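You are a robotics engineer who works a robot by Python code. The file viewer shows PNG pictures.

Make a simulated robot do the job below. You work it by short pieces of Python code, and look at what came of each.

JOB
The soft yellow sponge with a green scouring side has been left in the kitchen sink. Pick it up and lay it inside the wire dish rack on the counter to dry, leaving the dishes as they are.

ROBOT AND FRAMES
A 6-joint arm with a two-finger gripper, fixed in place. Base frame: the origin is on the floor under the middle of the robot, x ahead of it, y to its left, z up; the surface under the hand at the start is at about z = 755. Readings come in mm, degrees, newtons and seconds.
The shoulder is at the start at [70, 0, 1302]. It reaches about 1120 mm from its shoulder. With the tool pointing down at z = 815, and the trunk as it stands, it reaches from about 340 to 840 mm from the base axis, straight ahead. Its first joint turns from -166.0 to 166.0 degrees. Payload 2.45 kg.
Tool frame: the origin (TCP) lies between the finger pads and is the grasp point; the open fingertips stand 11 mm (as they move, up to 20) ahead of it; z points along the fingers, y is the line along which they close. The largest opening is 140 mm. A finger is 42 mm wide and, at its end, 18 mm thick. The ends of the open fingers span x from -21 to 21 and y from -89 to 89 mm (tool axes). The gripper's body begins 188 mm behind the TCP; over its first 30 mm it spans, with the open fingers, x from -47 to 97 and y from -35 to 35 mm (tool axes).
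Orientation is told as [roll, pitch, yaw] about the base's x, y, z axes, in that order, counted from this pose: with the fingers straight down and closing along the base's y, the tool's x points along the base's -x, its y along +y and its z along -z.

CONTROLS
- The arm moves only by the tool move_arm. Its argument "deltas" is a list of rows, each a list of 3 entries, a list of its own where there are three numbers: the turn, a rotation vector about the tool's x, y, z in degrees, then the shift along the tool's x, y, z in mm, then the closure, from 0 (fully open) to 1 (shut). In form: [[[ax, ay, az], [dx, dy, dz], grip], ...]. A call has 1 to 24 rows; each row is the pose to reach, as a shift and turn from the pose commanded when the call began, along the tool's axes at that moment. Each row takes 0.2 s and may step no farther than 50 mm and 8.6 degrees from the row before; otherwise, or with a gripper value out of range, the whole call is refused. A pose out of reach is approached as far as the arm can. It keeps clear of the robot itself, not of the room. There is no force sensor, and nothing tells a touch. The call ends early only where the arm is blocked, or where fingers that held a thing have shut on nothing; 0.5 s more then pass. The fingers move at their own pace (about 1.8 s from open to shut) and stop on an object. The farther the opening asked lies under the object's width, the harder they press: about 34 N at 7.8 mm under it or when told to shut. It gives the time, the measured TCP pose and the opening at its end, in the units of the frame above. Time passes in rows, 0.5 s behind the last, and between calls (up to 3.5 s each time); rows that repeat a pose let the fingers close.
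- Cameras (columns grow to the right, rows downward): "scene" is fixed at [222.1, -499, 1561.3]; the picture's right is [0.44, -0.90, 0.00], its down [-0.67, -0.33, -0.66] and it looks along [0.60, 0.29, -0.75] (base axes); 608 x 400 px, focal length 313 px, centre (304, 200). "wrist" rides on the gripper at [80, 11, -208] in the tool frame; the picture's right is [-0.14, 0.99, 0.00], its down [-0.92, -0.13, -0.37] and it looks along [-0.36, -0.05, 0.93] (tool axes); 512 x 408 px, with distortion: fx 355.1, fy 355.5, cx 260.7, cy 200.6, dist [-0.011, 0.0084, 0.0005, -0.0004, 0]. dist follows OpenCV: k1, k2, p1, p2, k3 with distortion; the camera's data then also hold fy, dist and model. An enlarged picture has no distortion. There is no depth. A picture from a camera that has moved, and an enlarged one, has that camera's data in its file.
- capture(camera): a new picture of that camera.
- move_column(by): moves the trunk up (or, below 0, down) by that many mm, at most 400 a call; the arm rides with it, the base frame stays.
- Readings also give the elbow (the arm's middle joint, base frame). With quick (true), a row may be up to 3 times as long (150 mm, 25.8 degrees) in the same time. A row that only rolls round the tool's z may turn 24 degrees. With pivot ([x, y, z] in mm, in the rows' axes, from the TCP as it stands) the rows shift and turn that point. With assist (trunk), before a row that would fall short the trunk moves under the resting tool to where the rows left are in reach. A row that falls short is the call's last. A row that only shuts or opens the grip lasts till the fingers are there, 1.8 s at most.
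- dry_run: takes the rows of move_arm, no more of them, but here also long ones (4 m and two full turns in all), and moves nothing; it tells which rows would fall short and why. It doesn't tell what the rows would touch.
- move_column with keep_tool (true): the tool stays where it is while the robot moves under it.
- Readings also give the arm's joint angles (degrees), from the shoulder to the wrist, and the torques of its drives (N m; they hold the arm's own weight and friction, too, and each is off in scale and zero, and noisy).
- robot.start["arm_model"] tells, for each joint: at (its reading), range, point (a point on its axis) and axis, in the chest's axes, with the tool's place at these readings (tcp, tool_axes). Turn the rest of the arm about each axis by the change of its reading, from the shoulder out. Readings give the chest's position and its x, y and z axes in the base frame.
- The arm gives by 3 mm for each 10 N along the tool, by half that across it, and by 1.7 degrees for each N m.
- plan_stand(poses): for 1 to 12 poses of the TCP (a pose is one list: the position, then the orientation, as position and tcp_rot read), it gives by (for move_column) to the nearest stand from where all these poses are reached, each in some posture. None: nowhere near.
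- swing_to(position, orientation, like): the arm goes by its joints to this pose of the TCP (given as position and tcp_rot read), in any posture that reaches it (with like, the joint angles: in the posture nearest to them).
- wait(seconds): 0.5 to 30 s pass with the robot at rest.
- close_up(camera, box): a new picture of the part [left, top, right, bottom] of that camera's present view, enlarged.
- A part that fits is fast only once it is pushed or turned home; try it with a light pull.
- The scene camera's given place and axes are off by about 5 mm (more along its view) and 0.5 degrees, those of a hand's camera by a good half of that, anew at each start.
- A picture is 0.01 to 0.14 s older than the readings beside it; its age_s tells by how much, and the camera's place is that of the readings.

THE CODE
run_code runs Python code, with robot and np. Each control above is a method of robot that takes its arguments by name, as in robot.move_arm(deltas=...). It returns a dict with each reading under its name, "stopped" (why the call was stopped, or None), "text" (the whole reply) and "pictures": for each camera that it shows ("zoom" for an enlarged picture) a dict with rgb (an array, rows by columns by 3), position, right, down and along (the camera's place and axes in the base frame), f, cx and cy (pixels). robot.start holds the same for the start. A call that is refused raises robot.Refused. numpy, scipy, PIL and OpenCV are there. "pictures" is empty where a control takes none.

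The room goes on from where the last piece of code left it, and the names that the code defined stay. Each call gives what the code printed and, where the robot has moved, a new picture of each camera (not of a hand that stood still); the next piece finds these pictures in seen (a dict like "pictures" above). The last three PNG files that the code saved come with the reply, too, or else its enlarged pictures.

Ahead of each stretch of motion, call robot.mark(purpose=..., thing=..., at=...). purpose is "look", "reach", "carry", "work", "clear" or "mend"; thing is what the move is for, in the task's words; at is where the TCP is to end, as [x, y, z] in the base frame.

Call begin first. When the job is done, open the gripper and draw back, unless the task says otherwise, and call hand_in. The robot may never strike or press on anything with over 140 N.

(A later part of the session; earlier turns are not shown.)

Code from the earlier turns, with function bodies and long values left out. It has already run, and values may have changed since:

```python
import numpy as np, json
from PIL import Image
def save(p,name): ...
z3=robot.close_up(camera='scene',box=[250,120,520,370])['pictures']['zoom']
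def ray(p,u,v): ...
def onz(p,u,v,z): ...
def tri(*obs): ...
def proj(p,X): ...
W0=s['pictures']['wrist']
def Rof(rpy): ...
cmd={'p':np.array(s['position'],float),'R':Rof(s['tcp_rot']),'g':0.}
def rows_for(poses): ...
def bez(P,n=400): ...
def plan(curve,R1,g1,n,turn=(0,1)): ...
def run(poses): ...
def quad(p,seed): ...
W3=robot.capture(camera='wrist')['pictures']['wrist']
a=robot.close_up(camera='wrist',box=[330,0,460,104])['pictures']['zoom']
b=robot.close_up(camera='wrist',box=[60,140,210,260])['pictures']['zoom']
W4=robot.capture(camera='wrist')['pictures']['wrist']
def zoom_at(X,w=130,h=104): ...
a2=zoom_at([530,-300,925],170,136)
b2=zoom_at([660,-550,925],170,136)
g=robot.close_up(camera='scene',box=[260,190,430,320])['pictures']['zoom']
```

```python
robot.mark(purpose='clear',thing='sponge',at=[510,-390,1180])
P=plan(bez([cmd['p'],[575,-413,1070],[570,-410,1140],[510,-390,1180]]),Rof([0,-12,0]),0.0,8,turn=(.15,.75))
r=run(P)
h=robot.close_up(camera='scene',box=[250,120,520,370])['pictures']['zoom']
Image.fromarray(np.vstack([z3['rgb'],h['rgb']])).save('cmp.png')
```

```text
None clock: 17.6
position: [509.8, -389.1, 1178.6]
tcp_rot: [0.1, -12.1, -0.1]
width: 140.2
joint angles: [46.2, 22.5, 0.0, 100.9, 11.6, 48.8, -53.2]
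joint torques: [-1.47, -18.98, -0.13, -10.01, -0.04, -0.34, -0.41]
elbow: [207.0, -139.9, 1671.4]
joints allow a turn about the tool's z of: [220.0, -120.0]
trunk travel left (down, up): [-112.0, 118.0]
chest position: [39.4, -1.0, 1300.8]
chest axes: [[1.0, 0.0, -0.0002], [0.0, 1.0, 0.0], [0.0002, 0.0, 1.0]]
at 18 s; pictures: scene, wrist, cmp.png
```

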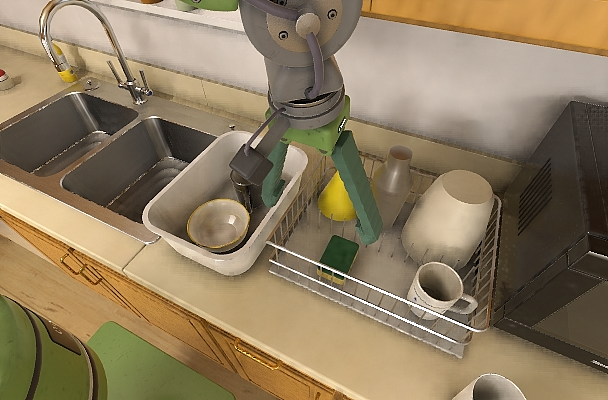

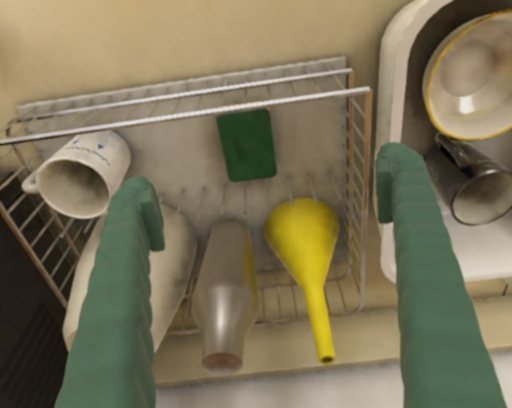

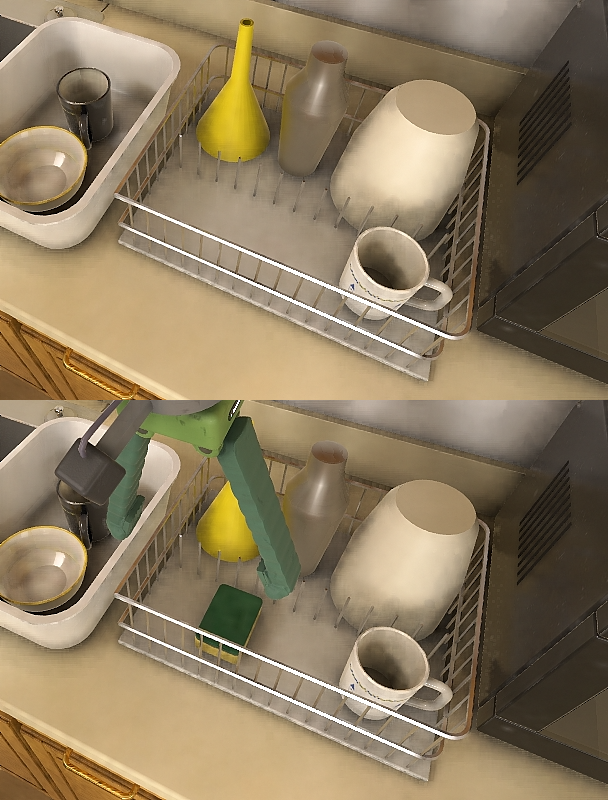

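Request:
hand_in()

```text
Handed in.
```

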